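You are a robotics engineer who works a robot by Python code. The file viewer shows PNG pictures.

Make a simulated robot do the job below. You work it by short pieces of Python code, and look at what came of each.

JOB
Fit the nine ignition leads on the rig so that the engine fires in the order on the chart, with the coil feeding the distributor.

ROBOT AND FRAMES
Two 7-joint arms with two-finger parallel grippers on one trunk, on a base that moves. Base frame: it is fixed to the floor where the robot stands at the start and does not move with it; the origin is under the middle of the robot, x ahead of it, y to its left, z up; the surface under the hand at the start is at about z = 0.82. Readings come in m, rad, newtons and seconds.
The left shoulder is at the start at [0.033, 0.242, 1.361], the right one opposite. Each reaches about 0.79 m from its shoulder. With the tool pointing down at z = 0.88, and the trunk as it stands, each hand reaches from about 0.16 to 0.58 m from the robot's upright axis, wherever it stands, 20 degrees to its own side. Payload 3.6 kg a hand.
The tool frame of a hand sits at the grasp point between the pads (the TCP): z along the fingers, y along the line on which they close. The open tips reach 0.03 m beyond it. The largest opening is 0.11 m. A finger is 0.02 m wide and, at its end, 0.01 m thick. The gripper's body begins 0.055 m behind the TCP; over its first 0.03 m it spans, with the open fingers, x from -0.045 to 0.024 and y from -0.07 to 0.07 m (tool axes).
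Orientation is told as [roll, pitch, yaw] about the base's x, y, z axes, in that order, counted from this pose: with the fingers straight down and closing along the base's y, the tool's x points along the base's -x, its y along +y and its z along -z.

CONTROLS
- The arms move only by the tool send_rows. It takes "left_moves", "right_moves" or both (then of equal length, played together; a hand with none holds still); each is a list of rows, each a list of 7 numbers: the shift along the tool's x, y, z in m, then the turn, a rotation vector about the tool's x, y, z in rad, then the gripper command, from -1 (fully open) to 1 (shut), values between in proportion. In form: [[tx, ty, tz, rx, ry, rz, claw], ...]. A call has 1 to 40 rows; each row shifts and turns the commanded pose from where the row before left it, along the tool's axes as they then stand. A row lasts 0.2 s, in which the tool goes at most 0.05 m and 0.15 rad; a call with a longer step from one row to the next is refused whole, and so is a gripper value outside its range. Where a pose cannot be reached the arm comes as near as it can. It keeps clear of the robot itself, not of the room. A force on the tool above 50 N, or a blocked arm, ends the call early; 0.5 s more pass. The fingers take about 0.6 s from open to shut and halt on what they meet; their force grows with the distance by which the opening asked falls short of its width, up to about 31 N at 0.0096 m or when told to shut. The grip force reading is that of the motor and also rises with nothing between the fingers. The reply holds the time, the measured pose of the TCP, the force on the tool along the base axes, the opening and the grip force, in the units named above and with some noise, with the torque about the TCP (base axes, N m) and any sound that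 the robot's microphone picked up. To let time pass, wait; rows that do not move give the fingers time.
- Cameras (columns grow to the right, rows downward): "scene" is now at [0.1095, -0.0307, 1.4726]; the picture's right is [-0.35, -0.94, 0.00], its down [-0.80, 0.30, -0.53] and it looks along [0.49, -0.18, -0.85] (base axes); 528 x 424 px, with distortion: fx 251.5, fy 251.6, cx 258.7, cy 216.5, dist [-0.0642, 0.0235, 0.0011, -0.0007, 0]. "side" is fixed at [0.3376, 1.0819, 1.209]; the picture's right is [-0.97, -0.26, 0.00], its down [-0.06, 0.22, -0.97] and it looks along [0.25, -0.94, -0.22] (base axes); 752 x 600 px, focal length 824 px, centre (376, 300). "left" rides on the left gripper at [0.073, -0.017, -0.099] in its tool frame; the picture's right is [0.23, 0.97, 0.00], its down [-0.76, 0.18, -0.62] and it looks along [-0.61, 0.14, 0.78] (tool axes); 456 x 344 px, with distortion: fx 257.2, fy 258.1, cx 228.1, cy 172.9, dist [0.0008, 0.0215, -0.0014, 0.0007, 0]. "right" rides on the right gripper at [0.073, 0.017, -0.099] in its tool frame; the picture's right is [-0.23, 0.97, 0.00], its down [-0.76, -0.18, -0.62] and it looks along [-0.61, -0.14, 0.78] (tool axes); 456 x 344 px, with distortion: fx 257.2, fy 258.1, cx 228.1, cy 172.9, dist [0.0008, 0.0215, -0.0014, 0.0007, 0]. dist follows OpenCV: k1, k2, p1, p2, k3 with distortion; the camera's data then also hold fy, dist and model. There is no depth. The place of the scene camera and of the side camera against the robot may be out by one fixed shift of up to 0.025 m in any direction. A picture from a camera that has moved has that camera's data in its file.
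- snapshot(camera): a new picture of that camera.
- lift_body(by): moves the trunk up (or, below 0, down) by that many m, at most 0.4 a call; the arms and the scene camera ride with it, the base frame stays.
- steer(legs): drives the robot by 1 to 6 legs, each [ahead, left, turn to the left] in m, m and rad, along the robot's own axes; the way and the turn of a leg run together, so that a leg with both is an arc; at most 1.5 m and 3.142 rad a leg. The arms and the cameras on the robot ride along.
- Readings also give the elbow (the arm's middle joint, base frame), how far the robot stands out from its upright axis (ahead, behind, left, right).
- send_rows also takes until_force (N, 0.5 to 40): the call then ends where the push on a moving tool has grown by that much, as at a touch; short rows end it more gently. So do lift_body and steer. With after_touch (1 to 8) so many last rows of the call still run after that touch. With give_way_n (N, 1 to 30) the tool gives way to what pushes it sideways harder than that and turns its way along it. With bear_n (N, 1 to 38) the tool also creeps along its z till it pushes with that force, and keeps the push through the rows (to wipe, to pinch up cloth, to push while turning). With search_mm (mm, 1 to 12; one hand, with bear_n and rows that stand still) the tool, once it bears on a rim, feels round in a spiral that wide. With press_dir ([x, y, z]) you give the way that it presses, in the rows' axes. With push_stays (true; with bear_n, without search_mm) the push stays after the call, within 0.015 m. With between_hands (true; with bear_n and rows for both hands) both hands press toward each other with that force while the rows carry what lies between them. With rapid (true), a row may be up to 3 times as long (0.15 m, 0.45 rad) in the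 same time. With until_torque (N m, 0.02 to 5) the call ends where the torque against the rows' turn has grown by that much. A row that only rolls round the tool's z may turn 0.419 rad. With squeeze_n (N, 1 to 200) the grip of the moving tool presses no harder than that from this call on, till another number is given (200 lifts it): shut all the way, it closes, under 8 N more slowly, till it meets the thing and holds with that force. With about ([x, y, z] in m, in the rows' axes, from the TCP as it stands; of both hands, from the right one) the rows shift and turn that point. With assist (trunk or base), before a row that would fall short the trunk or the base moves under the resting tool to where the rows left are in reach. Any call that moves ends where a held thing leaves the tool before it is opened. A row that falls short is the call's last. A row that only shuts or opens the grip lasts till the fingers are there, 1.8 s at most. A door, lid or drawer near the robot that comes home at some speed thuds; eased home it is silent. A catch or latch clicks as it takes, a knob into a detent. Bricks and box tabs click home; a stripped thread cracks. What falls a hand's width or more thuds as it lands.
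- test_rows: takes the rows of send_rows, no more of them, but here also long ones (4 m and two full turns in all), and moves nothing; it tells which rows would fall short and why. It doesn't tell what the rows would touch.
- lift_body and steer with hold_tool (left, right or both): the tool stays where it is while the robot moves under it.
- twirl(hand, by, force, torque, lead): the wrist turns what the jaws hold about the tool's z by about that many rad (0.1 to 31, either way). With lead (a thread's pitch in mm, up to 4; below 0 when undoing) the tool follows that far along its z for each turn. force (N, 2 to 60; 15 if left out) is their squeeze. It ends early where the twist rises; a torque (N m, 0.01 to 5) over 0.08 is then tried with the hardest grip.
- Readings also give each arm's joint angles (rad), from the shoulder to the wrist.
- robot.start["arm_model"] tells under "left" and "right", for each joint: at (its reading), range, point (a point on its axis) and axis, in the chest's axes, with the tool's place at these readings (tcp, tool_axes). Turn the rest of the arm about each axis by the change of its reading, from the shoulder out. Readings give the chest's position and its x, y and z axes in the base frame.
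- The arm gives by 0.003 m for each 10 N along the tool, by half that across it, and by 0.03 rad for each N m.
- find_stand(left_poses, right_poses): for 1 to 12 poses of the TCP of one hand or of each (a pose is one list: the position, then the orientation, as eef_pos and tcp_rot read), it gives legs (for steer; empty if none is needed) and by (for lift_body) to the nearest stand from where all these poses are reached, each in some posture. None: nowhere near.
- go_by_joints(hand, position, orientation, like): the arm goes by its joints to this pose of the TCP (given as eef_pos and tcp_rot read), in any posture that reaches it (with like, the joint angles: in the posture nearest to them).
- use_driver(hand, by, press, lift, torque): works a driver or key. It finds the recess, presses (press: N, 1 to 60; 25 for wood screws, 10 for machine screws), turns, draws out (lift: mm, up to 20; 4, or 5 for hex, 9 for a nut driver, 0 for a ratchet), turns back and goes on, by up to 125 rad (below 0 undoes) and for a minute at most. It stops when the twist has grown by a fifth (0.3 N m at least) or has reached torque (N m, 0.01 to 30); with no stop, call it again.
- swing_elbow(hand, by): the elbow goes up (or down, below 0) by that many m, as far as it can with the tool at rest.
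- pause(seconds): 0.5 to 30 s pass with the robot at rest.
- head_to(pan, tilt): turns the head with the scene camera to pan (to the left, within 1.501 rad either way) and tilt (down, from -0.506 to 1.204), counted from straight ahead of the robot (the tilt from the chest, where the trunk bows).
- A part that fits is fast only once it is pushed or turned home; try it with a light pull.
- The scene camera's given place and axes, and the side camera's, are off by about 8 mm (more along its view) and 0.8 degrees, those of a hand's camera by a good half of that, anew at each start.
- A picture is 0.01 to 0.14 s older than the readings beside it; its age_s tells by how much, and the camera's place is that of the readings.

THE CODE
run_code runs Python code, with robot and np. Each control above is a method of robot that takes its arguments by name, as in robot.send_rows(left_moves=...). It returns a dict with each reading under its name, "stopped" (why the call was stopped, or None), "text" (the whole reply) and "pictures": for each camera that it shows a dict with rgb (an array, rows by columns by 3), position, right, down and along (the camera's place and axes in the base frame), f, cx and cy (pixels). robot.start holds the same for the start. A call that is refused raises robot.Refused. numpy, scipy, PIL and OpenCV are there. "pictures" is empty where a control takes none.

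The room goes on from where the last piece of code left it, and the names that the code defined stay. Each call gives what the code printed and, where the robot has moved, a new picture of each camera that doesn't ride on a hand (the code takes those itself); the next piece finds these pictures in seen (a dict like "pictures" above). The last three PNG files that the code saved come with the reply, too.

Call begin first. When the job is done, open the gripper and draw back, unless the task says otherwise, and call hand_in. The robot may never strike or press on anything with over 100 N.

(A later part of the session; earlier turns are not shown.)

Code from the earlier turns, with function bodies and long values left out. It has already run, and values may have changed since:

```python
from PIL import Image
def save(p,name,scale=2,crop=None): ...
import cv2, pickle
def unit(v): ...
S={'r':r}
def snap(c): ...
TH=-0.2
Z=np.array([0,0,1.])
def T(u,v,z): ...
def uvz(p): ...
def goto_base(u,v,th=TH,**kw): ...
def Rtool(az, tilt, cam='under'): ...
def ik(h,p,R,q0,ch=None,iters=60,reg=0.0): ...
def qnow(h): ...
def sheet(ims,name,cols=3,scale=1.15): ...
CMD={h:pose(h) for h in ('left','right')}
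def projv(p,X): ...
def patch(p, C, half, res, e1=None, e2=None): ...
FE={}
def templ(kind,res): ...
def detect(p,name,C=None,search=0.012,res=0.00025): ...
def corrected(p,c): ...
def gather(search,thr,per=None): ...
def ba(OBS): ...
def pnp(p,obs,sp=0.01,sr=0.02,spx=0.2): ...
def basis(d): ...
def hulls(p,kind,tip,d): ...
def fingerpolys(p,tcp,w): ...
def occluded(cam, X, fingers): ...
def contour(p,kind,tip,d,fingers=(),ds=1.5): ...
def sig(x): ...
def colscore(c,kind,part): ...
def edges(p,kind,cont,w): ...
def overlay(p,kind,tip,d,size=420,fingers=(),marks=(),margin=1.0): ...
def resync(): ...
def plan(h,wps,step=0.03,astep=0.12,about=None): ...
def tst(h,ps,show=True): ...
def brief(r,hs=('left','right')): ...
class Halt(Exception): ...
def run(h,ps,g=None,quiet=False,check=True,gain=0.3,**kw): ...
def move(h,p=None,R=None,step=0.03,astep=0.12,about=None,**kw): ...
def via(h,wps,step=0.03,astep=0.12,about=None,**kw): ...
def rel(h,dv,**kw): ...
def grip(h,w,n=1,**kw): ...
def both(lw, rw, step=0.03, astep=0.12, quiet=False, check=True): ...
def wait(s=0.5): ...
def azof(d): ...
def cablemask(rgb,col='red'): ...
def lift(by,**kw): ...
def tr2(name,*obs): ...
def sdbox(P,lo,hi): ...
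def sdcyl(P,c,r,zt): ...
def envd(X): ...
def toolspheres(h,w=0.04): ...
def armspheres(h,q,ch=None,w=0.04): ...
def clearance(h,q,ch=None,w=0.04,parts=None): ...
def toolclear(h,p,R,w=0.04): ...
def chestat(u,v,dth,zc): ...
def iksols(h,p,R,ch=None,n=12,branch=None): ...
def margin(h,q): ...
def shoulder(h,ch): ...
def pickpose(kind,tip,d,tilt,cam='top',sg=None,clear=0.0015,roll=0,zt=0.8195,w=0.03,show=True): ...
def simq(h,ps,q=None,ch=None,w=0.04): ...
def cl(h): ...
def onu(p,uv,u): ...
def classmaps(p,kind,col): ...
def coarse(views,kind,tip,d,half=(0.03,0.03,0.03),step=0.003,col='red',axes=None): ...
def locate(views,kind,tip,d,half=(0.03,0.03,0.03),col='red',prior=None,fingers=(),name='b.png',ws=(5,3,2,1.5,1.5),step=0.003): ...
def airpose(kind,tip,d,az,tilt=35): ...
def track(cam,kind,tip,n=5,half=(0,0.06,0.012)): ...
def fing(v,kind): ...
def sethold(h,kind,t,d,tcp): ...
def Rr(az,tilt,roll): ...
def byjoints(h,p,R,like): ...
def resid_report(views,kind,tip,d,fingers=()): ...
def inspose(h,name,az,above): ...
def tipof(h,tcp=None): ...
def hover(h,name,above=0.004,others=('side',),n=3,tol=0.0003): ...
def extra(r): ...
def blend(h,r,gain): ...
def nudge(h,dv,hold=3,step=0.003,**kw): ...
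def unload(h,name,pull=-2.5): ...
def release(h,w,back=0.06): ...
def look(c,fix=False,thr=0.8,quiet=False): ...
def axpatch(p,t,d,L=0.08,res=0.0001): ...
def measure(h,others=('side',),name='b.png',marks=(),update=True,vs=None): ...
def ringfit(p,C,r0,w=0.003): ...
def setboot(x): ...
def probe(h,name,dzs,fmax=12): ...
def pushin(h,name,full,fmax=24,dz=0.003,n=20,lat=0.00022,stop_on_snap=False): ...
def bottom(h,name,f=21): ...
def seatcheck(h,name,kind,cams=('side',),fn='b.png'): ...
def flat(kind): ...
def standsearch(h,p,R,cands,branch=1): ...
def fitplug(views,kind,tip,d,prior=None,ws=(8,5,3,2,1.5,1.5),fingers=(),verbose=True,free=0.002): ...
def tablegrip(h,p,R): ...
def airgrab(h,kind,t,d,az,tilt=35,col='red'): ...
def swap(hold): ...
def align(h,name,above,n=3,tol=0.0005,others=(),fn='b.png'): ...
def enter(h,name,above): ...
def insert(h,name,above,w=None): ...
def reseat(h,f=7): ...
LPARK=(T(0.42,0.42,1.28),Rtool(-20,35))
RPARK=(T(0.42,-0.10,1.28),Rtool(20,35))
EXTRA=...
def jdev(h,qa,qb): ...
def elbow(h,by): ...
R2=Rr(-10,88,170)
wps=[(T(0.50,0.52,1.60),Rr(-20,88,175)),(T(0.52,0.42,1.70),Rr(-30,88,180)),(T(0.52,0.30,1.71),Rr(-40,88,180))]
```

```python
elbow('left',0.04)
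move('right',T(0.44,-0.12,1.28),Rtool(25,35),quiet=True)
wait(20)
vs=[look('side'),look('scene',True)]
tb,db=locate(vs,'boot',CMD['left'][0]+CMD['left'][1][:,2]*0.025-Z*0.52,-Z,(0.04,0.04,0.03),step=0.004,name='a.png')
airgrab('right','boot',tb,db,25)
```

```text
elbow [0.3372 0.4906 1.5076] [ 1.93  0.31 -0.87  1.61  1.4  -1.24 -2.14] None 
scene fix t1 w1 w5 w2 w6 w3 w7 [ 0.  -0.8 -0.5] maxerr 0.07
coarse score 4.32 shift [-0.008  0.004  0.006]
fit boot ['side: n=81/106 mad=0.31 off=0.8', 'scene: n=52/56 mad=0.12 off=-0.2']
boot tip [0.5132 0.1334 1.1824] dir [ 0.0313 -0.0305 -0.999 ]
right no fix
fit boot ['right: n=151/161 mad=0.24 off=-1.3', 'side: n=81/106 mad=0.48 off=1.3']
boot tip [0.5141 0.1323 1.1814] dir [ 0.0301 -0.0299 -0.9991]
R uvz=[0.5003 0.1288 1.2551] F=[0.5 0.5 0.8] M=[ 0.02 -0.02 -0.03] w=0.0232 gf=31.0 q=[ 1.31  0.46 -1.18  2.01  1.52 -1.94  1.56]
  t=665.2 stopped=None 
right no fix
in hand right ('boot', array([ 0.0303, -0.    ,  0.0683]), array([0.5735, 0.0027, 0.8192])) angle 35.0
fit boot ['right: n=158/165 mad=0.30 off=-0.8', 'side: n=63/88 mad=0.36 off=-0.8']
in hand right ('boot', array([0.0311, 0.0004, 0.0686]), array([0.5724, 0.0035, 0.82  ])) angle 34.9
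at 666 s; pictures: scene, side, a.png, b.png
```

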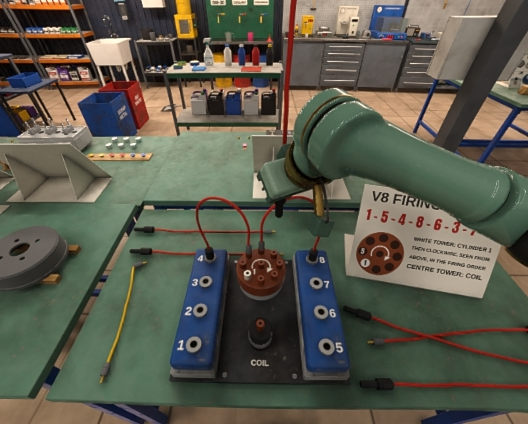

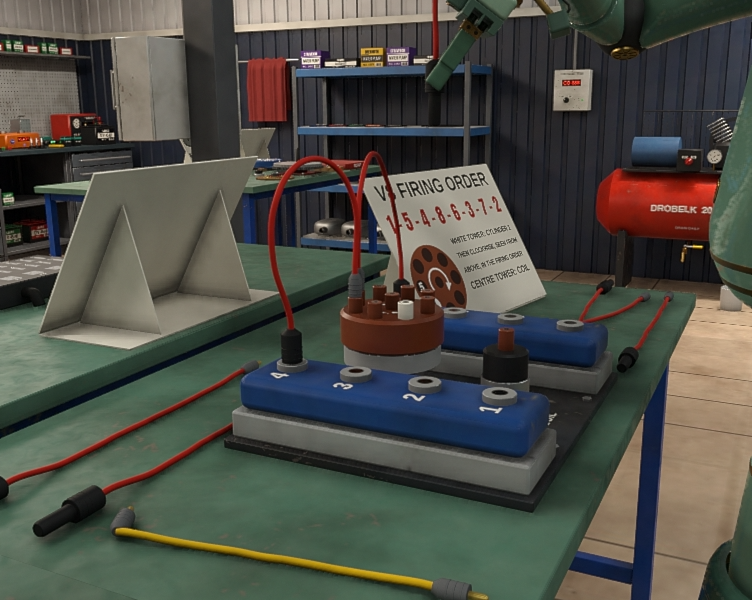

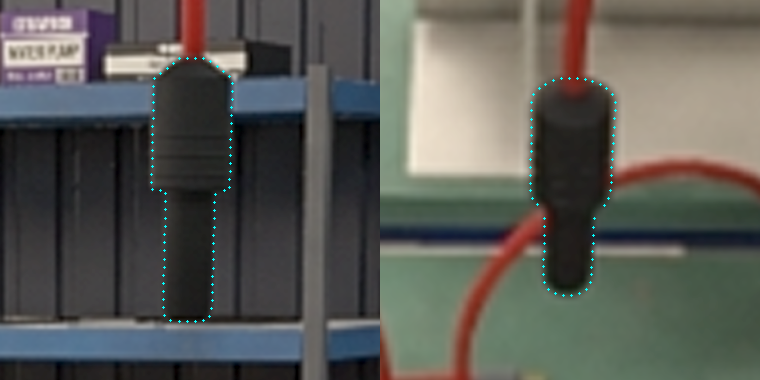

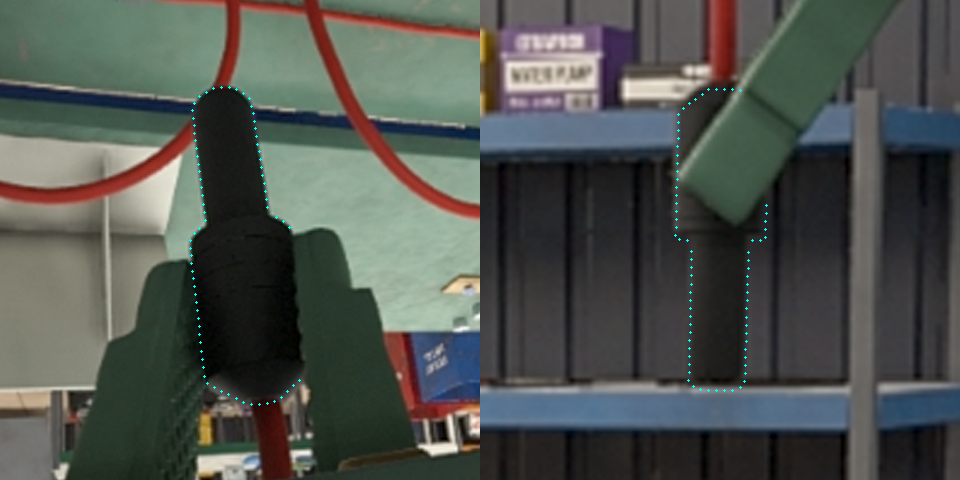

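```python
swap('right')
wait(18)
vs=[look('side'),look('scene',True)]
tp,dp=locate(vs,'pin',CMD['right'][0]-CMD['right'][1][:,2]*0.08-Z*0.465,-Z,(0.04,0.04,0.03),step=0.003,name=None)
airgrab('left','pin',tp,dp,-20)
pl,Rl=inspose('left','t6',-3,0.015)
rw=[(T(0.57,0.04,1.55),Rr(20,85,-140)),(T(0.56,-0.06,1.29),Rr(20,70,-80))]
lw=[(T(0.50,0.15,1.22),Rtool(-10,35)),(pl+T(-0.03,0,0.04),Rl)]
both(lw,rw,step=0.02,astep=0.1)
move('left',pl,Rl,step=0.015)
e=align('left','t6',0.012,others=('side',))
```

```text
L uvz=[0.5295 0.2557 1.3012] F=[-0.8  0.8  0.8] M=[-0.01  0.03  0.04] w=0.0143 gf=31.2 q=[ 1.33  0.74 -1.13  2.01  1.48 -1.28 -0.84]
R uvz=[0.5958 0.1765 1.6754] F=[-0.6  0.3 -2.2] M=[ 0.    0.03 -0.05] w=0.0235 gf=30.8 q=[ 2.09  0.29 -1.31  1.44  1.08 -1.21 -1.75]
  t=674.4 stopped=None 
L uvz=[0.46   0.4753 1.2757] F=[0.3 0.1 0.6] M=[0.   0.   0.03] w=0.07 gf=0.1 q=[ 1.35  1.35 -1.15  2.21  1.79 -1.4   0.84]
  t=682.5 stopped=None 
scene fix t1 w1 w5 w2 w6 w3 w7 [ 0.1 -0.8 -0.4] maxerr 0.06
coarse score 6.12 shift [-0.007  0.005  0.   ]
fit pin ['side: n=66/66 mad=0.34 off=0.5', 'scene: n=30/35 mad=0.12 off=0.4']
pin tip [0.5137 0.1522 1.212 ] dir [-0.0133  0.0049 -0.9999]
left no fix
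fit pin ['left: n=99/108 mad=0.20 off=3.6', 'side: n=64/66 mad=0.44 off=0.7']
pin tip [0.5134 0.1527 1.2118] dir [-0.0448  0.0024 -0.999 ]
L uvz=[0.504  0.1569 1.2628] F=[-0.1 -0.4  0.7] M=[-0.02 -0.02 -0.01] w=0.0154 gf=30.9 q=[ 1.56  0.3  -1.43  1.83  1.6  -1.76  1.72]
  t=707.8 stopped=None 
left no fix
in hand left ('pin', array([ 0.0189, -0.0019,  0.0487]), array([0.5793, 0.0022, 0.8151])) angle 35.4
fit pin ['left: n=83/113 mad=0.17 off=-0.2', 'side: n=40/43 mad=0.41 off=0.4']
in hand left ('pin', array([0.0197, 0.    , 0.0469]), array([0.5609, 0.0043, 0.8279])) angle 34.1
L uvz=[0.5519 0.133  1.0746] F=[ 0.6  0.2 -0.7] M=[-0.01 -0.01  0.  ] w=0.0154 gf=31.2 q=[ 1.26  0.08 -1.64  1.39  1.1  -1.53  1.88]
R uvz=[ 0.56   -0.0607  1.2898] F=[ 0.3 -0.4  0.1] M=[-0.01 -0.   -0.03] w=0.0233 gf=30.7 q=[ 1.1   1.13 -1.11  2.15  0.73 -0.89 -0.18]
  t=713.7 stopped=None 
L uvz=[0.5837 0.1315 1.0362] F=[ 0.2 -0.1 -0.1] M=[-0.01 -0.02 -0.04] w=0.0154 gf=31.5 q=[ 1.21  0.   -1.65  1.14  1.02 -1.34  1.72]
  t=714.9 stopped=None 
left fix t5 t6 [ 0.6 -0.   0.4] maxerr 0.03
fit pin ['left: n=85/114 mad=0.16 off=2.4', 'side: n=31/31 mad=0.25 off=0.1']
in hand left ('pin', array([0.0183, 0.0003, 0.0499]), array([0.5616, 0.0012, 0.8274])) angle 34.2
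 -> err mm [-3.37  0.07 -2.51] tilt 0.26
left fix t5 t6 t3 [ 0.8 -0.3  0.4] maxerr 0.09
fit pin ['left: n=85/114 mad=0.18 off=2.7', 'side: n=32/32 mad=0.18 off=0.1']
in hand left ('pin', array([0.0181, 0.0003, 0.0502]), array([0.5614, 0.0022, 0.8275])) angle 34.2
 -> err mm [-0.1  -0.34 -0.02] tilt 0.22
at 717 s; pictures: scene, side, a.png, b.png
```

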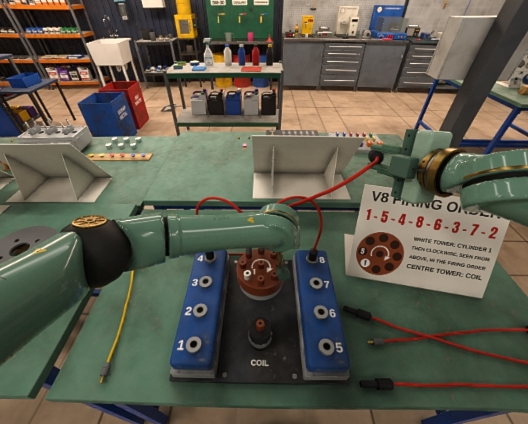

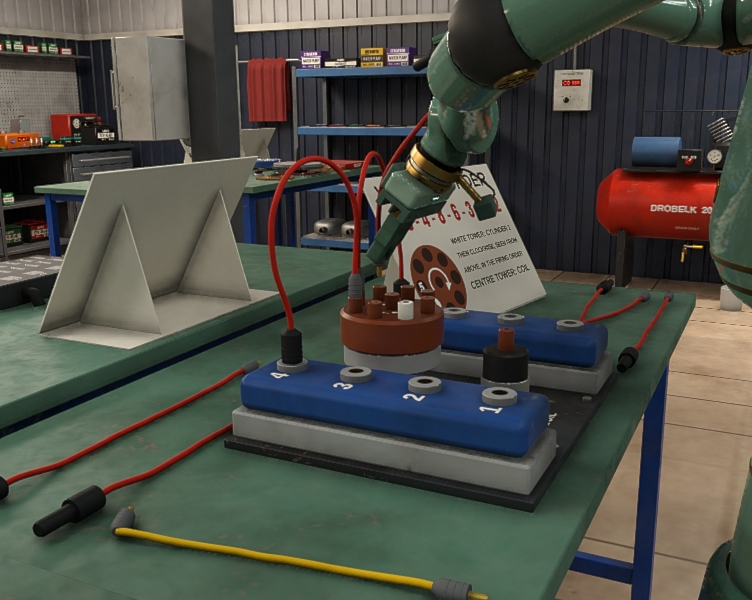

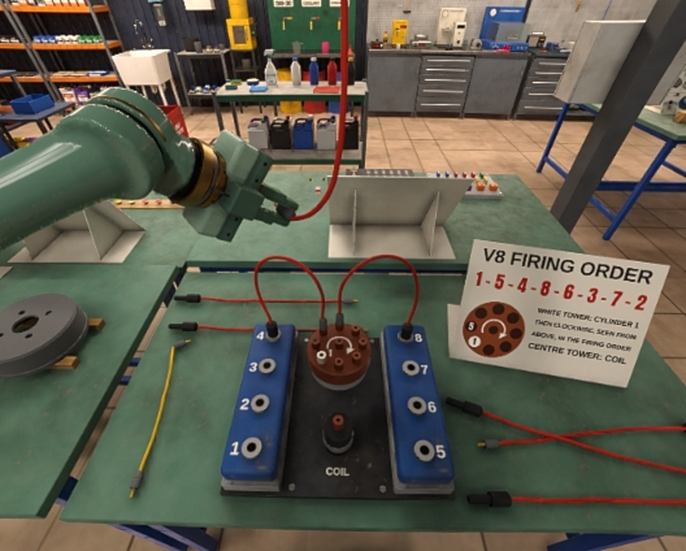

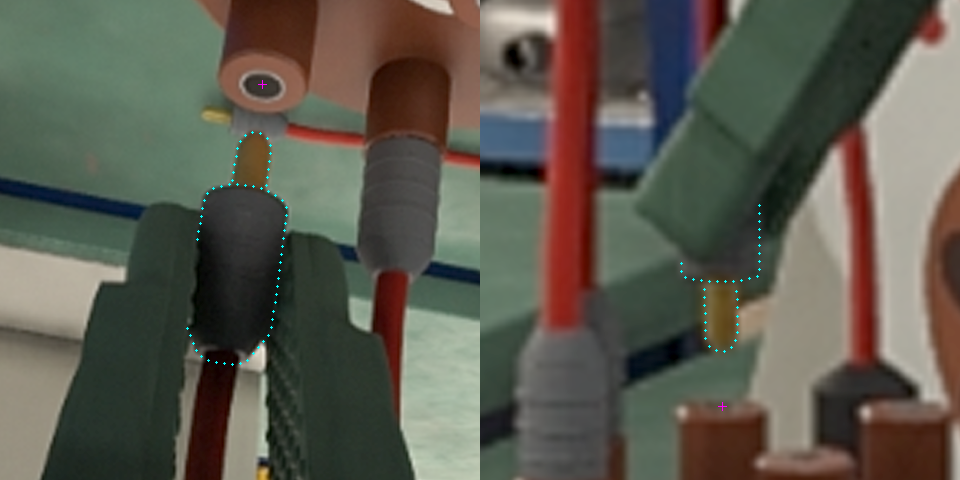

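```python
insert('left','t6',0.012)
seatcheck('left','t6','pin',fn='a.png')
via('left',[(T(0.45,0.18,1.13),None),LPARK],quiet=True)
pr,Rr_=inspose('right','w6',30,0.025)
wps=[(T(0.52,-0.05,1.18),Rr(28,50,-35)),(pr+T(0.0,-0.01,0.05),Rr_),(pr,Rr_)]
simq('right',plan('right',wps))
via('right',wps,step=0.02,astep=0.08)
e=align('right','w6',0.022,others=('side',))
```

```text
enter [ 1.3  0.2 -3.5] F [1.7 0.1 0.9] None 
  tip-hole [ 1.9  0.9 -6.3] F [1.5 1.9 3.5] M [ 0.07 -0.14 -0.02]  
  tip-hole [ 1.2 -0.4 -9.9] F [-1.2  1.8  2.8] M [ 0.06 -0.05 -0.01]  
  tip-hole [  0.9  -0.3 -10.8] F [1.7 0.7 7.1] M [ 0.   -0.2  -0.01]  
  tip-hole [  0.2  -1.2 -11.3] F [-0.1  0.5  9.3] M [ 0.04 -0.14 -0.03]  
  tip-hole [  1.4   0.1 -15.7] F [-0.4  0.1  9.8] M [ 0.01 -0.12  0.01]  heard: snap
  tip-hole [  0.9  -0.  -17.1] F [-1.2  0.2 12.9] M [ 0.06 -0.18 -0.01]  
  tip-hole [  1.    0.  -17.2] F [-1.3  0.9 18. ] M [ 0.09 -0.32  0.03]  
  press -17.2 [-2.1  1.5 22.8] 
  up: depth -17.2 F [-1.1  1.7 13.7] 
  up: depth -17.2 F [-0.4  0.5  8.1] 
  up: depth -17.1 F [-0.7 -2.   0.6] 
  up: depth -17.0 F [-1.8 -1.2  0.2] 
  up: depth -17.0 F [ 1.  -2.8 -0.4] 
  up: depth -15.3 F [-0.5 -3.5 -3.9] 
  reseat 9.5 eased [-2.9 -0.9  3.5] 
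L uvz=[0.5806 0.1332 1.0053] F=[-0.7  0.4 -0.1] M=[ 0.03 -0.05  0.01] w=0.0245 gf=0.0 q=[ 1.15 -0.02 -1.68  1.06  0.95 -1.26  1.71]
  t=740.1 stopped=None 
  opened F [-0.7  0.4 -0.1] cmd-meas [-1.   0.3 -3.9] 
L uvz=[0.5259 0.1367 1.0511] F=[0.2 0.1 0.5] M=[-0.02 -0.06 -0.02] w=0.0245 gf=0.1 q=[ 1.18  0.1  -1.64  1.46  1.03 -1.57  1.93]
  t=743.6 stopped=None 
left fix t1 t5 t3 t2 tc [-0.7  1.3 -1.5] maxerr 0.21
fit pin ['left: n=66/91 mad=0.39 off=1.6', 'side: n=42/56 mad=0.45 off=0.1']
SEAT t6 [ -0.0977   0.1252 -15.736 ] [-0.0128  0.0037 -0.9999]
sim right clear (0.103, 'bankR', 'hand') margin 0.31 err 0.0 q [ 0.63  0.89 -1.22  2.08  0.78 -1.15  1.05]
R uvz=[0.4331 0.0045 1.014 ] F=[-0.  -1.4  0. ] M=[-0.04  0.05  0.  ] w=0.0233 gf=30.9 q=[ 0.63  0.89 -1.21  2.07  0.78 -1.14  1.03]
  t=752.4 stopped=None 
right fix w6 w3 w7 [-0.6 -0.3  1. ] maxerr 0.13
fit boot ['right: n=148/167 mad=0.23 off=0.6', 'side: n=71/71 mad=0.16 off=-1.1']
in hand right ('boot', array([0.0313, 0.0001, 0.0671]), array([ 0.5708, -0.0079,  0.8211])) angle 34.8
 -> err mm [ 0.17  1.28 -3.78] tilt 0.52
right fix w6 w3 w7 [-0.8 -0.6  0.4] maxerr 0.14
fit boot ['right: n=144/166 mad=0.16 off=0.6', 'side: n=71/71 mad=0.19 off=-0.9']
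in hand right ('boot', array([0.0315, 0.0001, 0.0669]), array([ 0.5744, -0.0075,  0.8186])) angle 35.1
 -> err mm [ 0.24 -0.03  0.02] tilt 0.55
at 754 s; pictures: scene, side, a.png, b.png
```

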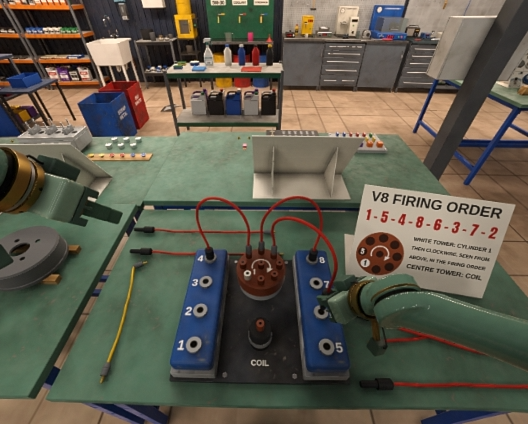

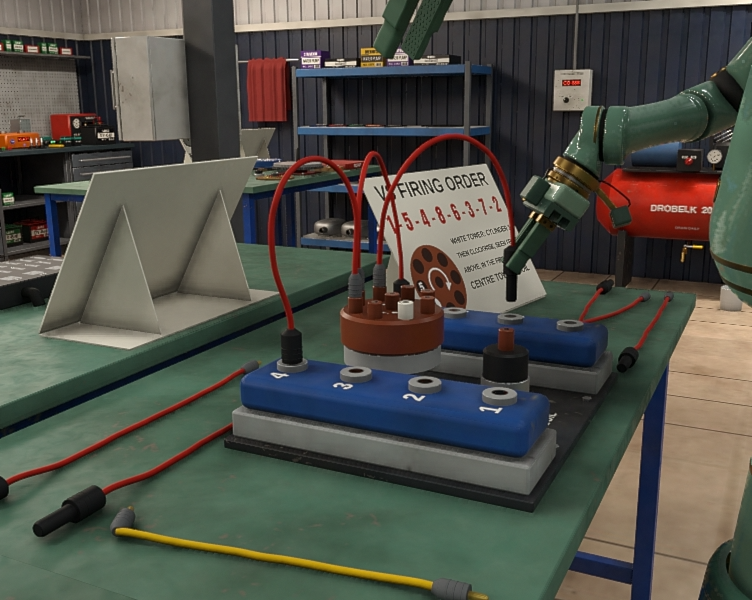

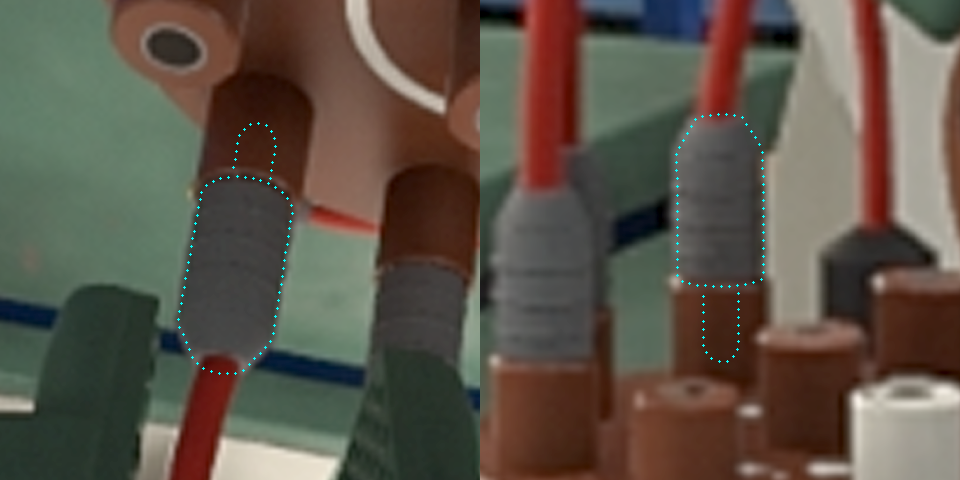

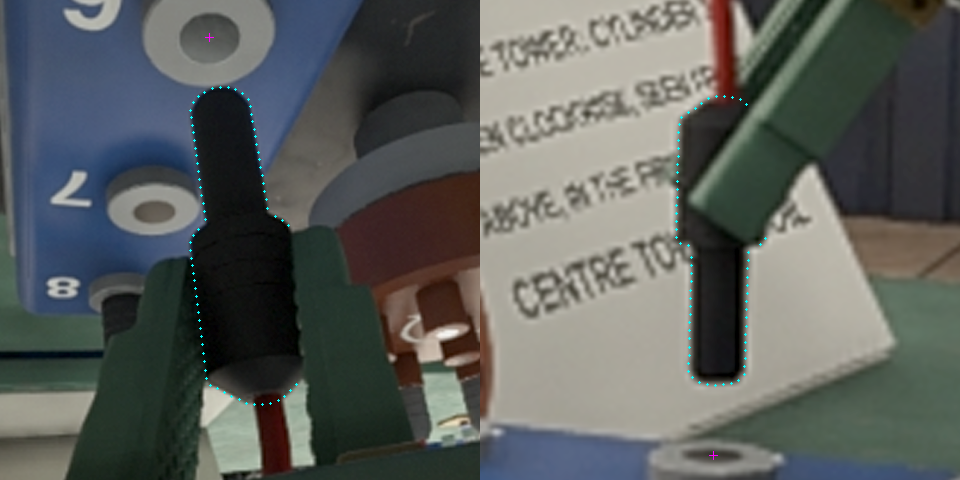

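```python
insert('right','w6',0.022)
seatcheck('right','w6','boot',fn='a.png')
via('right',[(T(0.37,-0.10,1.10),None),RPARK],quiet=True)
EXTRA+= [('arch6a',np.array([0.444,0.0125]),0.02,1.08),('arch6b',np.array([0.49,0.045]),0.03,1.15),('arch6c',np.array([0.55,0.095]),0.03,1.15)]
vs=[look('side'),look('scene',True)]
tG,dG=locate(vs,'boot',T(0.70,0.635,0.832),T(0.0,1,0),(0.012,0.012,0),prior=flat('boot'),step=0.002)
for tl in(45,50,55):
    p,R=pickpose('boot',tG,dG,tl,w=0.038); print(tl,uvz(p-0.19*R[:,2]),toolclear('left',p,R))
p,R=pickpose('boot',tG,dG,52,w=0.038)
standsearch('left',p,R,[(0.10,0.24,-10,1.263),(0.10,0.24,-25,1.263),(0.10,0.28,-20,1.263)])
```

```text
enter [-0.4  1.1 -7. ] F [1.4 0.6 0.5] None 
  tip-hole [ -1.7   0.3 -12.3] F [ 1.2 -0.7 -0.4] M [ 0.05 -0.07  0.  ]  
  tip-hole [ -0.6  -0.5 -14.3] F [ 0.5 -0.1  2.6] M [ 0.05 -0.09  0.  ]  
  tip-hole [  0.8   1.  -19.1] F [ 0.8 -0.4  3.7] M [ 0.02 -0.09 -0.02]  
  tip-hole [  1.3   0.3 -22.2] F [-1.  -1.   5.5] M [-0.02  0.02 -0.02]  
  tip-hole [  0.6   0.3 -23. ] F [-1.  -2.  10.3] M [-0.03 -0.06 -0.02]  
  tip-hole [  0.7   0.5 -26.2] F [ 0.1 -2.3  9.8] M [-0.03 -0.07 -0.06]  
  tip-hole [  0.4  -0.2 -30.4] F [ 0.2 -1.6 10.4] M [ 0.03 -0.09 -0.11]  
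  tip-hole [  0.4   1.1 -34.7] F [ 0.8 -0.4  9.7] M [ 0.04 -0.11 -0.01]  
  tip-hole [ -1.1  -1.2 -39.3] F [ 0.2  0.9 10.3] M [ 0.12 -0.14 -0.02]  heard: snap
  tip-hole [  0.2   0.7 -39.1] F [ 0.5 -1.1 16.8] M [ 0.1  -0.07 -0.05]  
  press -39.1 [ 0.2 -3.2 22. ] 
  up: depth -39.1 F [ 0.6 -1.5 11.9] 
  up: depth -39.0 F [ 1.9 -0.6  6.3] 
  up: depth -39.1 F [ 1.6  0.4 -2.6] 
  reseat 7.3 eased [ 1.9 -0.7  3. ] 
  opened F [ 0.8  1.1 -1.1] cmd-meas [ 0.6  0.1 -1. ] 
R uvz=[ 0.3856 -0.0219  0.9954] F=[ 0.   0.3 -0.6] M=[-0.    0.02  0.01] w=0.0386 gf=0.0 q=[ 0.49  1.02 -1.22  2.17  0.62 -1.05  1.08]
  t=779.7 stopped=None 
right fix coil w3 [-0.8  0.1  0.6] maxerr 0.11
fit boot ['right: n=82/145 mad=0.16 off=0.6', 'side: n=46/87 mad=0.11 off=0.0']
SEAT w6 [ -0.4083   0.1864 -40.2842] [-0.0013 -0.0087 -1.    ]
scene fix t1 w1 w5 w2 w3 w7 [ 0.1 -0.8 -0.3] maxerr 0.05
coarse score 4.05 shift [-0.006  0.     0.   ]
fit boot ['side: n=124/125 mad=0.10 off=0.2', 'scene: n=33/34 mad=0.18 off=-0.1']
boot tip [0.6972 0.6348 0.8313] dir [ 0.0014  1.     -0.0015]
contact length 20.8 mm; mid [-0.0027  0.      0.0226]
45 [0.6969 0.4284 0.9836] [(0.031, 'table'), (0.038, 'arch4a')]
contact length 21.2 mm; mid [-0.0032 -0.      0.0219]
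50 [0.6968 0.4166 0.9701] [(0.028, 'bankL'), (0.029, 'arch4a')]
contact length 22.2 mm; mid [-0.0037  0.      0.0209]
55 [0.6968 0.4062 0.9554] [(0.012, 'bankL'), (0.022, 'arch4a')]
contact length 21.6 mm; mid [-0.0034 -0.      0.0216]
(0.1, 0.24, -10, 1.263) 0.588 ((0.022, 'bankL', 'wrist'), array([ 1.18,  0.36, -1.76,  0.64,  1.42, -1.89, -0.23]))
(0.1, 0.24, -25, 1.263) 0.538 ((0.022, 'bankL', 'wrist'), array([ 0.66,  0.75, -0.81,  1.13,  1.1 , -2.32, -0.07]))
(0.1, 0.28, -20, 1.263) 0.558 ((0.022, 'bankL', 'wrist'), array([ 1.14,  0.62, -1.68,  0.97,  1.53, -2.09,  0.06]))
at 783 s; pictures: scene, side, a.png, b.png
```

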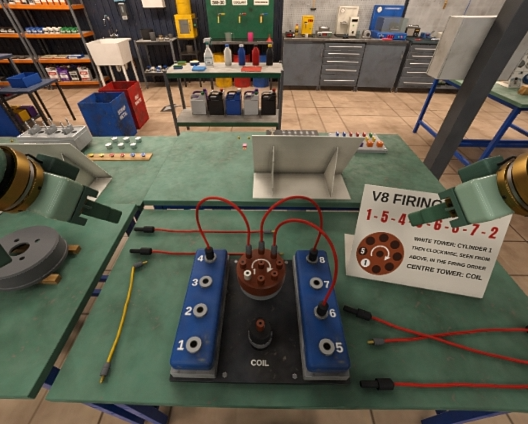

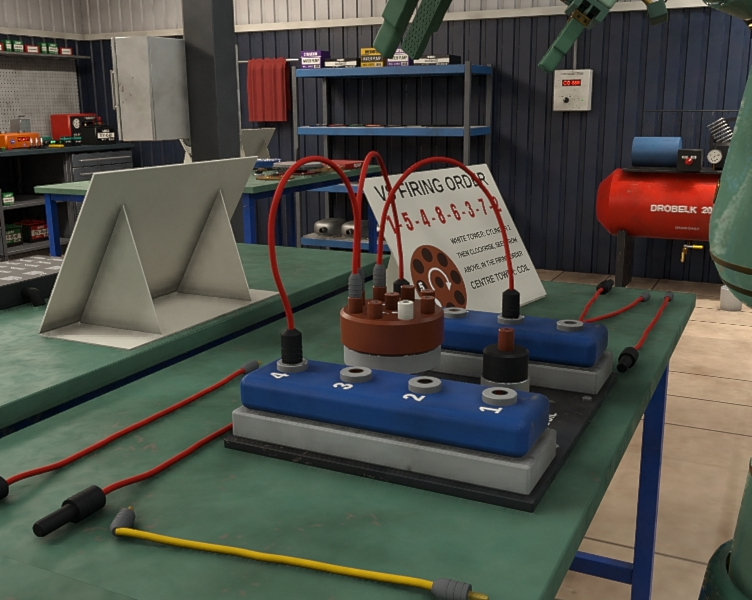

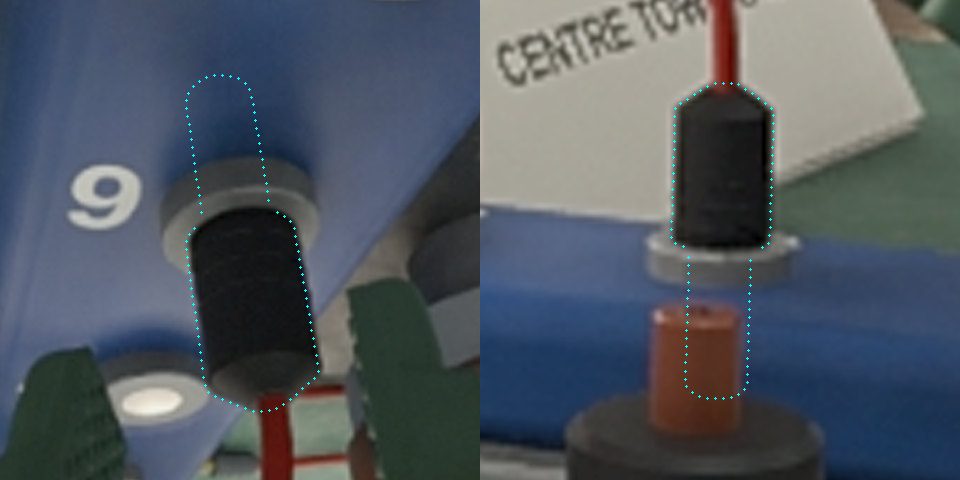

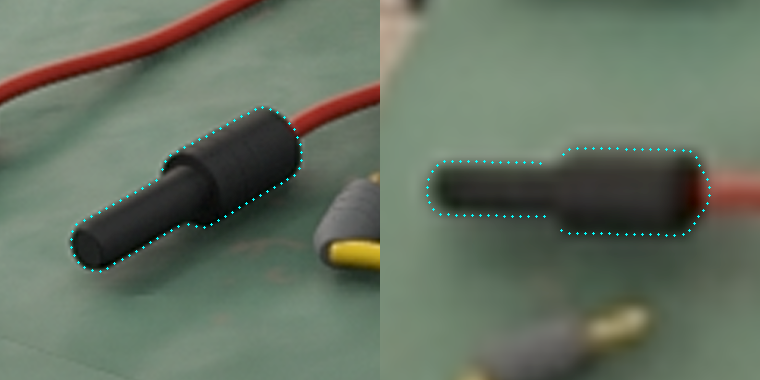

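```python
pG,RG=pickpose('boot',tG,dG,48,w=0.038)
grip('left',0.038,quiet=True)
via('left',[(T(0.52,0.55,1.24),Rtool(-80,0)),(T(0.56,0.62,1.20),Rtool(90,25,'top'))])
lift(1.263-S['r']['chest position'][2])
goto_base(0.07,0.24,TH+np.radians(-10),hold_tool='left'); resync()
move('left',T(0.64,0.62,1.05),Rtool(90,35,'top'))
goto_base(0.10,0.26,TH+np.radians(-22),hold_tool='left'); resync(); brief(S['r'])
wps=[(pG+T(0,0.02,0.12),RG),(pG+T(0,0,0.06),RG)]
simq('left',plan('left',wps+[(pG,RG)]))
via('left',wps); cl('left')
wait(); vs=[look('left'),look('side')]
tG,dG=locate(vs,'boot',tG,dG,None,prior=flat('boot')); save(vs[0],'a.png',2)
```

```text
contact length 20.8 mm; mid [-0.003  -0.      0.0222]
L uvz=[0.5598 0.6203 1.198 ] F=[-0.1 -0.7  0.4] M=[ 0.04  0.06 -0.04] w=0.0376 gf=0.2 q=[ 1.43  0.84 -1.37  1.26  1.84 -2.24 -0.41]
  t=786.9 stopped=None 
chest [0.0616 0.1738 1.2639] tilt -0.0876 stopped None
base uv [0.0662 0.2412] h -0.378 stopped None chest [0.0986 0.2353 1.2634]
L uvz=[0.6407 0.6203 1.0486] F=[-0.4 -1.2  0. ] M=[-0.01  0.02  0.01] w=0.0376 gf=0.0 q=[ 1.44  0.95 -1.42  1.46  1.91 -2.44 -0.02]
  t=794.0 stopped=None 
base uv [0.0979 0.2636] h -0.583 stopped None chest [0.1306 0.2494 1.2637]
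L uvz=[0.6408 0.6207 1.0487] F=[-0.3 -0.3 -0.7] M=[ 0.03 -0.   -0.02] w=0.0376 gf=0.0 q=[ 1.41  1.37 -1.46  1.85  2.04 -2.47  0.21]
R uvz=[ 0.3634 -0.1383  1.1495] F=[0.7 0.6 0.9] M=[-0.02 -0.02  0.  ] w=0.0386 gf=0.0 q=[ 1.11  1.37 -0.79  2.48  1.78 -1.61  1.22]
  t=797.6 stopped=None 
sim left clear (0.03, 'table', 'hand') margin 0.4 err 0.0 q [ 1.07  0.76 -1.54  1.1   1.48 -2.07  0.02]
L uvz=[0.6952 0.5611 0.911 ] F=[-0.7  1.  -0.2] M=[ 0.02  0.01 -0.01] w=0.0376 gf=0.0 q=[ 1.17  0.88 -1.54  1.31  1.66 -2.29  0.17]
  t=799.4 stopped=None 
clear left (0.032, 'arch4a', 'wrist') (0.032, 'arch4a', 'wrist') chest z 1.2637
fit boot ['left: n=157/163 mad=0.20 off=0.8', 'side: n=125/125 mad=0.18 off=1.5']
boot tip [0.6967 0.6356 0.8317] dir [-0.0019  1.     -0.0002]
at 800 s; pictures: scene, side, b.png, a.png
```

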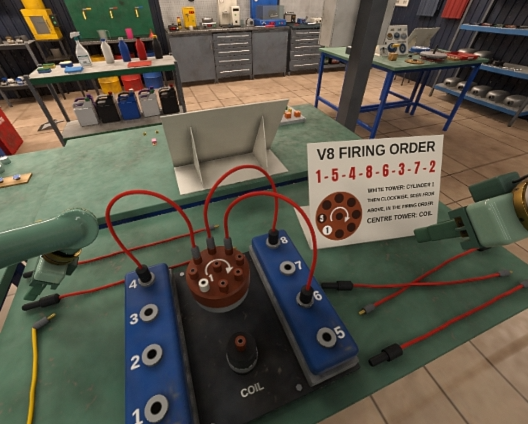

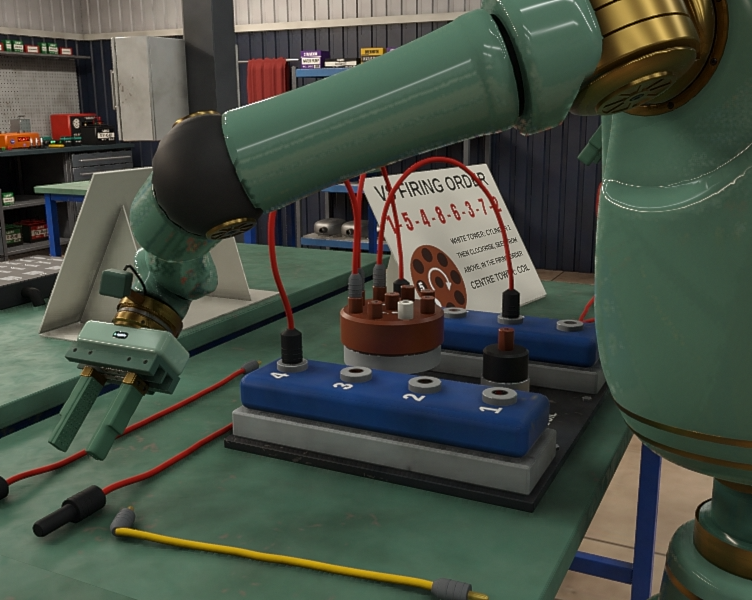

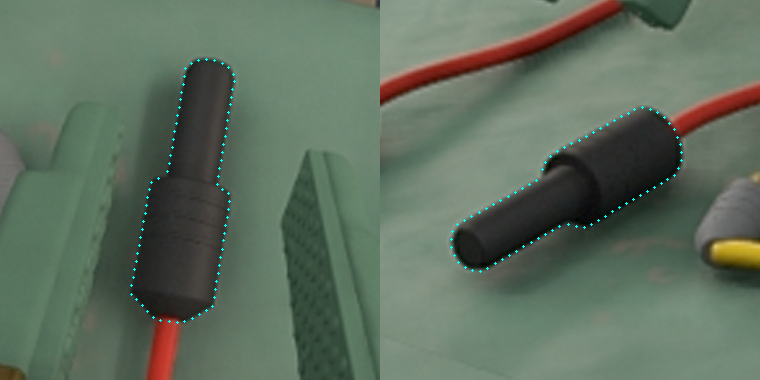

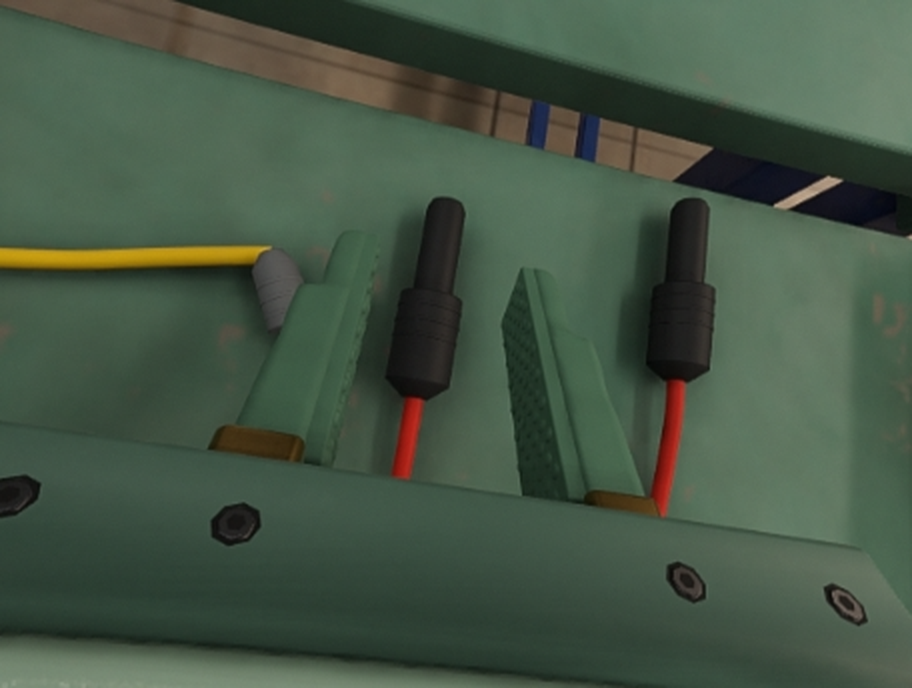

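```python
pG,RG=pickpose('boot',tG,dG,48,w=0.038,clear=0.002,sg=0.059)
tablegrip('left',pG,RG); sethold('left','boot',tG,dG,CMD['left'])
wps=[(T(0.71,0.59,0.95),RG),(T(0.73,0.60,1.07),Rtool(75,55,'top')),(T(0.77,0.57,1.22),Rtool(40,72,'top')),(T(0.80,0.52,1.37),Rtool(0,88,'top'))]
simq('left',plan('left',wps))
via('left',wps,step=0.02)
```

```text
contact length 20.4 mm; mid [-0.0032  0.      0.0224]
L uvz=[0.6964 0.5623 0.8482] F=[-0.  -0.4  0.3] M=[ 0.04 -0.03 -0.01] w=0.0376 gf=0.0 q=[ 1.07  0.77 -1.54  1.11  1.48 -2.08  0.03]
  t=802.2 stopped=None 
L uvz=[0.6967 0.5627 0.8484] F=[-0.   0.1  1.4] M=[-0.04 -0.01 -0.02] w=0.022 gf=30.7 q=[ 1.07  0.77 -1.54  1.11  1.48 -2.08  0.03]
  t=802.8 stopped=None 
in hand left ('boot', array([0.0365, 0.    , 0.066 ]), array([ 0.6696, -0.0011,  0.7427])) angle 42.0
sim left clear (0.04, 'arch4a', 'wrist') margin 0.26 err 0.0001 q [ 1.76  1.4  -1.31  1.92  0.74 -1.15 -1.69]
L uvz=[0.8017 0.5185 1.3704] F=[-1.4  0.1 -0.4] M=[ 0.03 -0.03 -0.01] w=0.022 gf=31.0 q=[ 1.74  1.4  -1.27  1.92  0.75 -1.15 -1.71]
  t=809.3 stopped=None
at 809 s; pictures: scene, side
```

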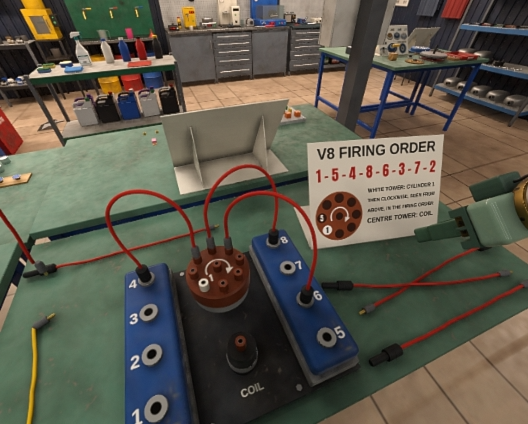

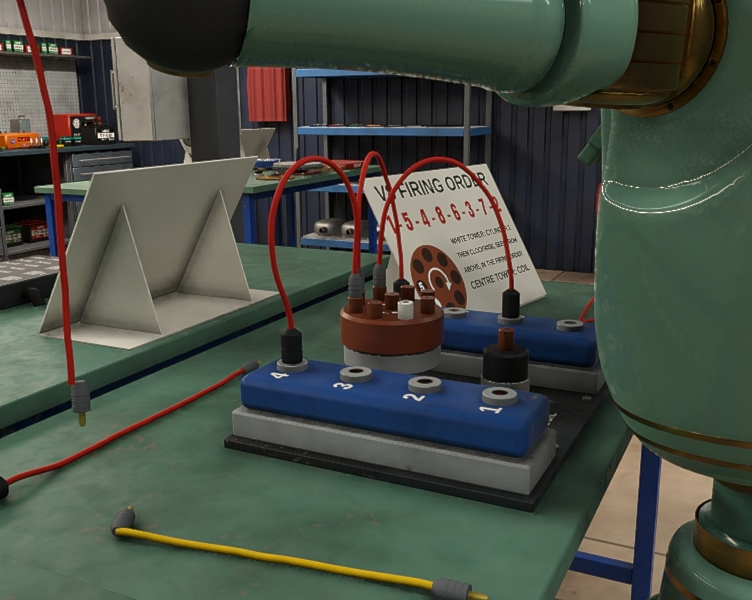

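```python
lift(1.388-S['r']['chest position'][2])
wps=[(T(0.79,0.46,1.66),Rr(-15,90,180)),(T(0.72,0.36,1.68),Rr(-25,90,180))]
simq('left',plan('left',wps)); via('left',wps,step=0.02)
goto_base(0.06,0.20,TH,hold_tool='left'); resync(); brief(S['r'])
move('left',T(0.62,0.22,1.68),Rr(-22,90,180),step=0.015,quiet=True)
goto_base(0.03,0.1675,TH); resync()
move('left',T(0.585,0.16,1.68),Rr(-20,90,180),step=0.015)
move('right',T(0.44,-0.12,1.28),Rtool(25,35),quiet=True)
wait(20)
vs=[look('side'),look('scene',True)]
tp,dp=locate(vs,'pin',CMD['left'][0]-CMD['left'][1][:,2]*0.07-Z*0.47,-Z,(0.04,0.04,0.03),step=0.003)
```

```text
chest [0.1094 0.2566 1.389 ] tilt -0.0281 stopped None
sim left clear (0.36, 'arch4b', 'hand') margin 0.69 err 0.0 q [ 1.81  0.89 -0.81  1.69  1.25 -1.42 -2.13]
L uvz=[0.7194 0.3606 1.6817] F=[ 0.2  0.5 -0.7] M=[ 0.01 -0.02  0.  ] w=0.022 gf=31.4 q=[ 1.81  0.88 -0.8   1.69  1.25 -1.44 -2.13]
  t=819.3 stopped=None 
base uv [0.0601 0.1971] h -0.199 stopped None chest [0.0737 0.1958 1.3887]
L uvz=[0.7197 0.3613 1.6818] F=[ 0.2 -0.9 -0.8] M=[ 0.01 -0.03  0.02] w=0.022 gf=31.1 q=[ 1.83  0.41 -0.84  1.09  1.31 -1.   -2.66]
R uvz=[ 0.456  -0.0734  1.2742] F=[-0.4 -0.1  0.8] M=[-0.    0.01 -0.02] w=0.0386 gf=0.1 q=[ 1.07  1.3  -0.81  2.4   1.77 -1.64  1.19]
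  t=825.3 stopped=None 
base uv [0.0323 0.1635] h -0.192 stopped None chest [0.0471 0.1718 1.3881]
L uvz=[0.5827 0.1557 1.6817] F=[-0.7 -0.6 -0.1] M=[ 0.01  0.   -0.02] w=0.022 gf=30.7 q=[ 1.91  0.18 -0.98  1.46  1.   -1.44 -1.86]
  t=831.6 stopped=None 
R uvz=[ 0.4366 -0.1224  1.2792] F=[-0.6  0.9  0.7] M=[ 0.02 -0.01  0.  ] w=0.0386 gf=0.1 q=[ 1.03  1.37 -0.77  2.32  1.82 -1.51  0.93]
  t=832.8 stopped=None 
scene fix t1 w1 w5 w2 w3 w7 [ 0.1 -0.6 -0.6] maxerr 0.04
coarse score 6.15 shift [ 0.005 -0.001 -0.006]
fit pin ['side: n=69/69 mad=0.34 off=1.3', 'scene: n=30/35 mad=0.24 off=0.4']
pin tip [0.5228 0.1781 1.207 ] dir [-0.0034 -0.0058 -1.    ]
at 853 s; pictures: scene, side, b.png
```

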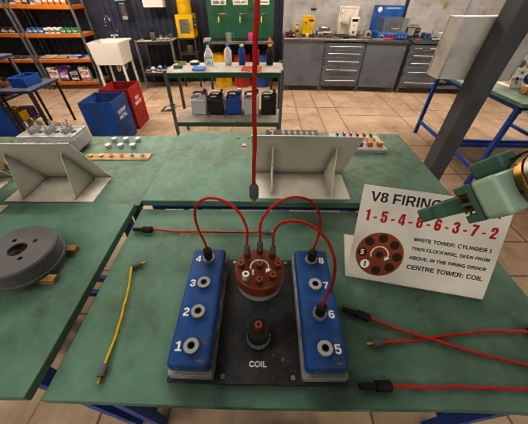

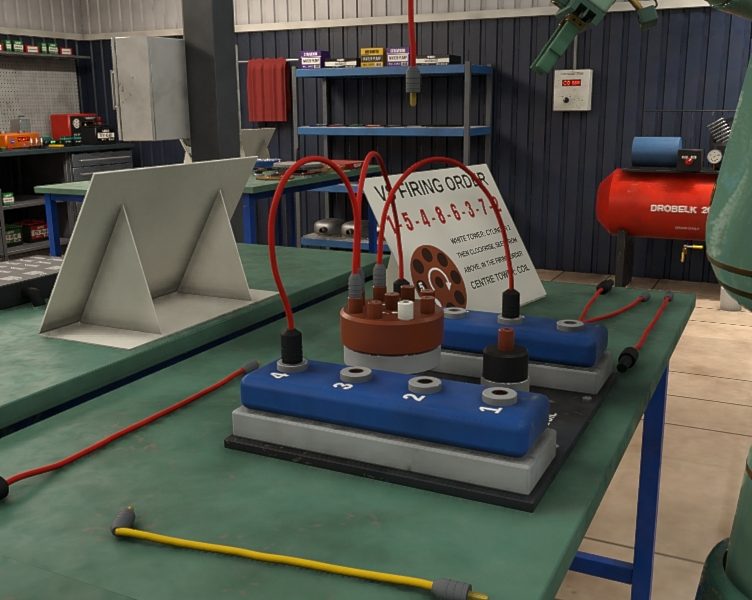

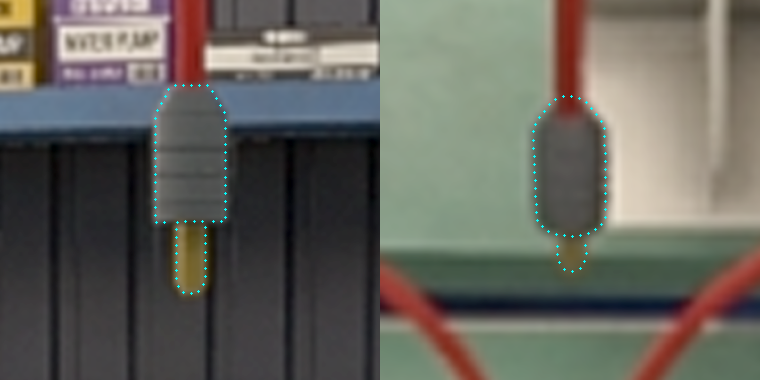

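```python
airgrab('right','pin',tp,dp,15)
def archcurve(a,b,L):
    top=lambda n: FE[n]+Z*(0.04 if n[0]=='w' else 0.03)
    A,B=top(a),top(b); s=np.linspace(0,1,40)[:,None]; hz=unit([*(B-A)[:2],0]); span=np.linalg.norm((B-A)[:2]); out=np.clip((0.2-span)*2.5,-0.25,0.3)
    def cv(k): return (1-s)**3*A+3*s*(1-s)**2*(A+k*(Z-out*hz))+3*s*s*(1-s)*(B+k*(Z*1.1+out*hz))+s**3*B
    ks=np.linspace(0.03,0.35,100); ls=[np.linalg.norm(np.diff(cv(k),axis=0),axis=1).sum() for k in ks]
    return np.vstack([[FE[a]+Z*0.015],cv(np.interp(L,ls,ks)),[FE[b]+Z*0.02]])
ARCH={c:archcurve(f't{c}',f'w{c}',0.43) for c in (4,8,6)}
def showarch(name='a.png'):
    ims=[]
    for v,crop in((look('side'),(220,100,640,440)),(look('scene',True,quiet=True),(150,150,360,320))):
        k=840/(crop[2]-crop[0]); im=np.array(Image.fromarray(v['rgb']).crop(crop).resize((840,680),Image.LANCZOS))
        for c,P in ARCH.items():
            for q in projv(v,P): cv2.circle(im,(int((q[0]+.5-crop[0])*k),int((q[1]+.5-crop[1])*k)),2,(0,255,255),-1)
        ims.append(im)
    sheet(ims,name,2,0.95)
showarch()
def archclear(h,p,R,w=0.02,q=None):
    if q is None:
        L=np.vstack([toolspheres(h,w),[0,0,-0.19,0.058]]); X=p+L[:,:3]@R.T; r=L[:,3]
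    else: X,r,_=armspheres(h,q,None,w)
    return {c:round(float((np.linalg.norm(X[:,None]-P[None],axis=2)-r[:,None]).min()-0.0035),3) for c,P in ARCH.items()}
for az in(0,-10,-20,-30,-40):
    p,R=inspose('right','t3',az,-0.016); q,e1,e2=ik('right',p,R,qnow('right')); print(az,archclear('right',p,R,q=q),q.round(2),round(e1,4))
```

```text
right no fix
fit pin ['right: n=95/105 mad=0.19 off=4.5', 'side: n=68/69 mad=0.29 off=0.5']
pin tip [0.5215 0.1798 1.207 ] dir [ 0.0171  0.0046 -0.9998]
R uvz=[0.5089 0.1757 1.2557] F=[-1.2  1.  -0.1] M=[-0.02  0.03  0.01] w=0.0148 gf=30.8 q=[ 1.38  0.26 -1.26  1.87  1.52 -2.04  1.86]
  t=860.5 stopped=None 
right no fix
in hand right ('pin', array([ 0.0177, -0.0003,  0.0465]), array([0.5702, 0.0005, 0.8215])) angle 34.8
fit pin ['right: n=71/99 mad=0.16 off=2.4', 'side: n=37/39 mad=0.43 off=0.1']
in hand right ('pin', array([0.0186, 0.0006, 0.0462]), array([0.5583, 0.0007, 0.8297])) angle 33.9
0 {4: 0.055, 8: 0.062, 6: 0.026} [ 0.94  0.3  -1.41  1.5   0.82 -1.52  1.74] 0.0
-10 {4: 0.045, 8: 0.054, 6: 0.026} [ 0.97  0.24 -1.45  1.45  0.87 -1.64  1.97] 0.0
-20 {4: 0.035, 8: 0.045, 6: 0.028} [ 1.    0.18 -1.48  1.37  0.94 -1.75  2.18] 0.0
-30 {4: 0.026, 8: 0.035, 6: 0.03} [ 1.03  0.11 -1.5   1.28  1.02 -1.85  2.37] 0.0
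-40 {4: 0.019, 8: 0.026, 6: 0.027} [ 1.05  0.04 -1.52  1.17  1.11 -1.92  2.54] 0.0001
at 861 s; pictures: scene, side, b.png, a.png
```

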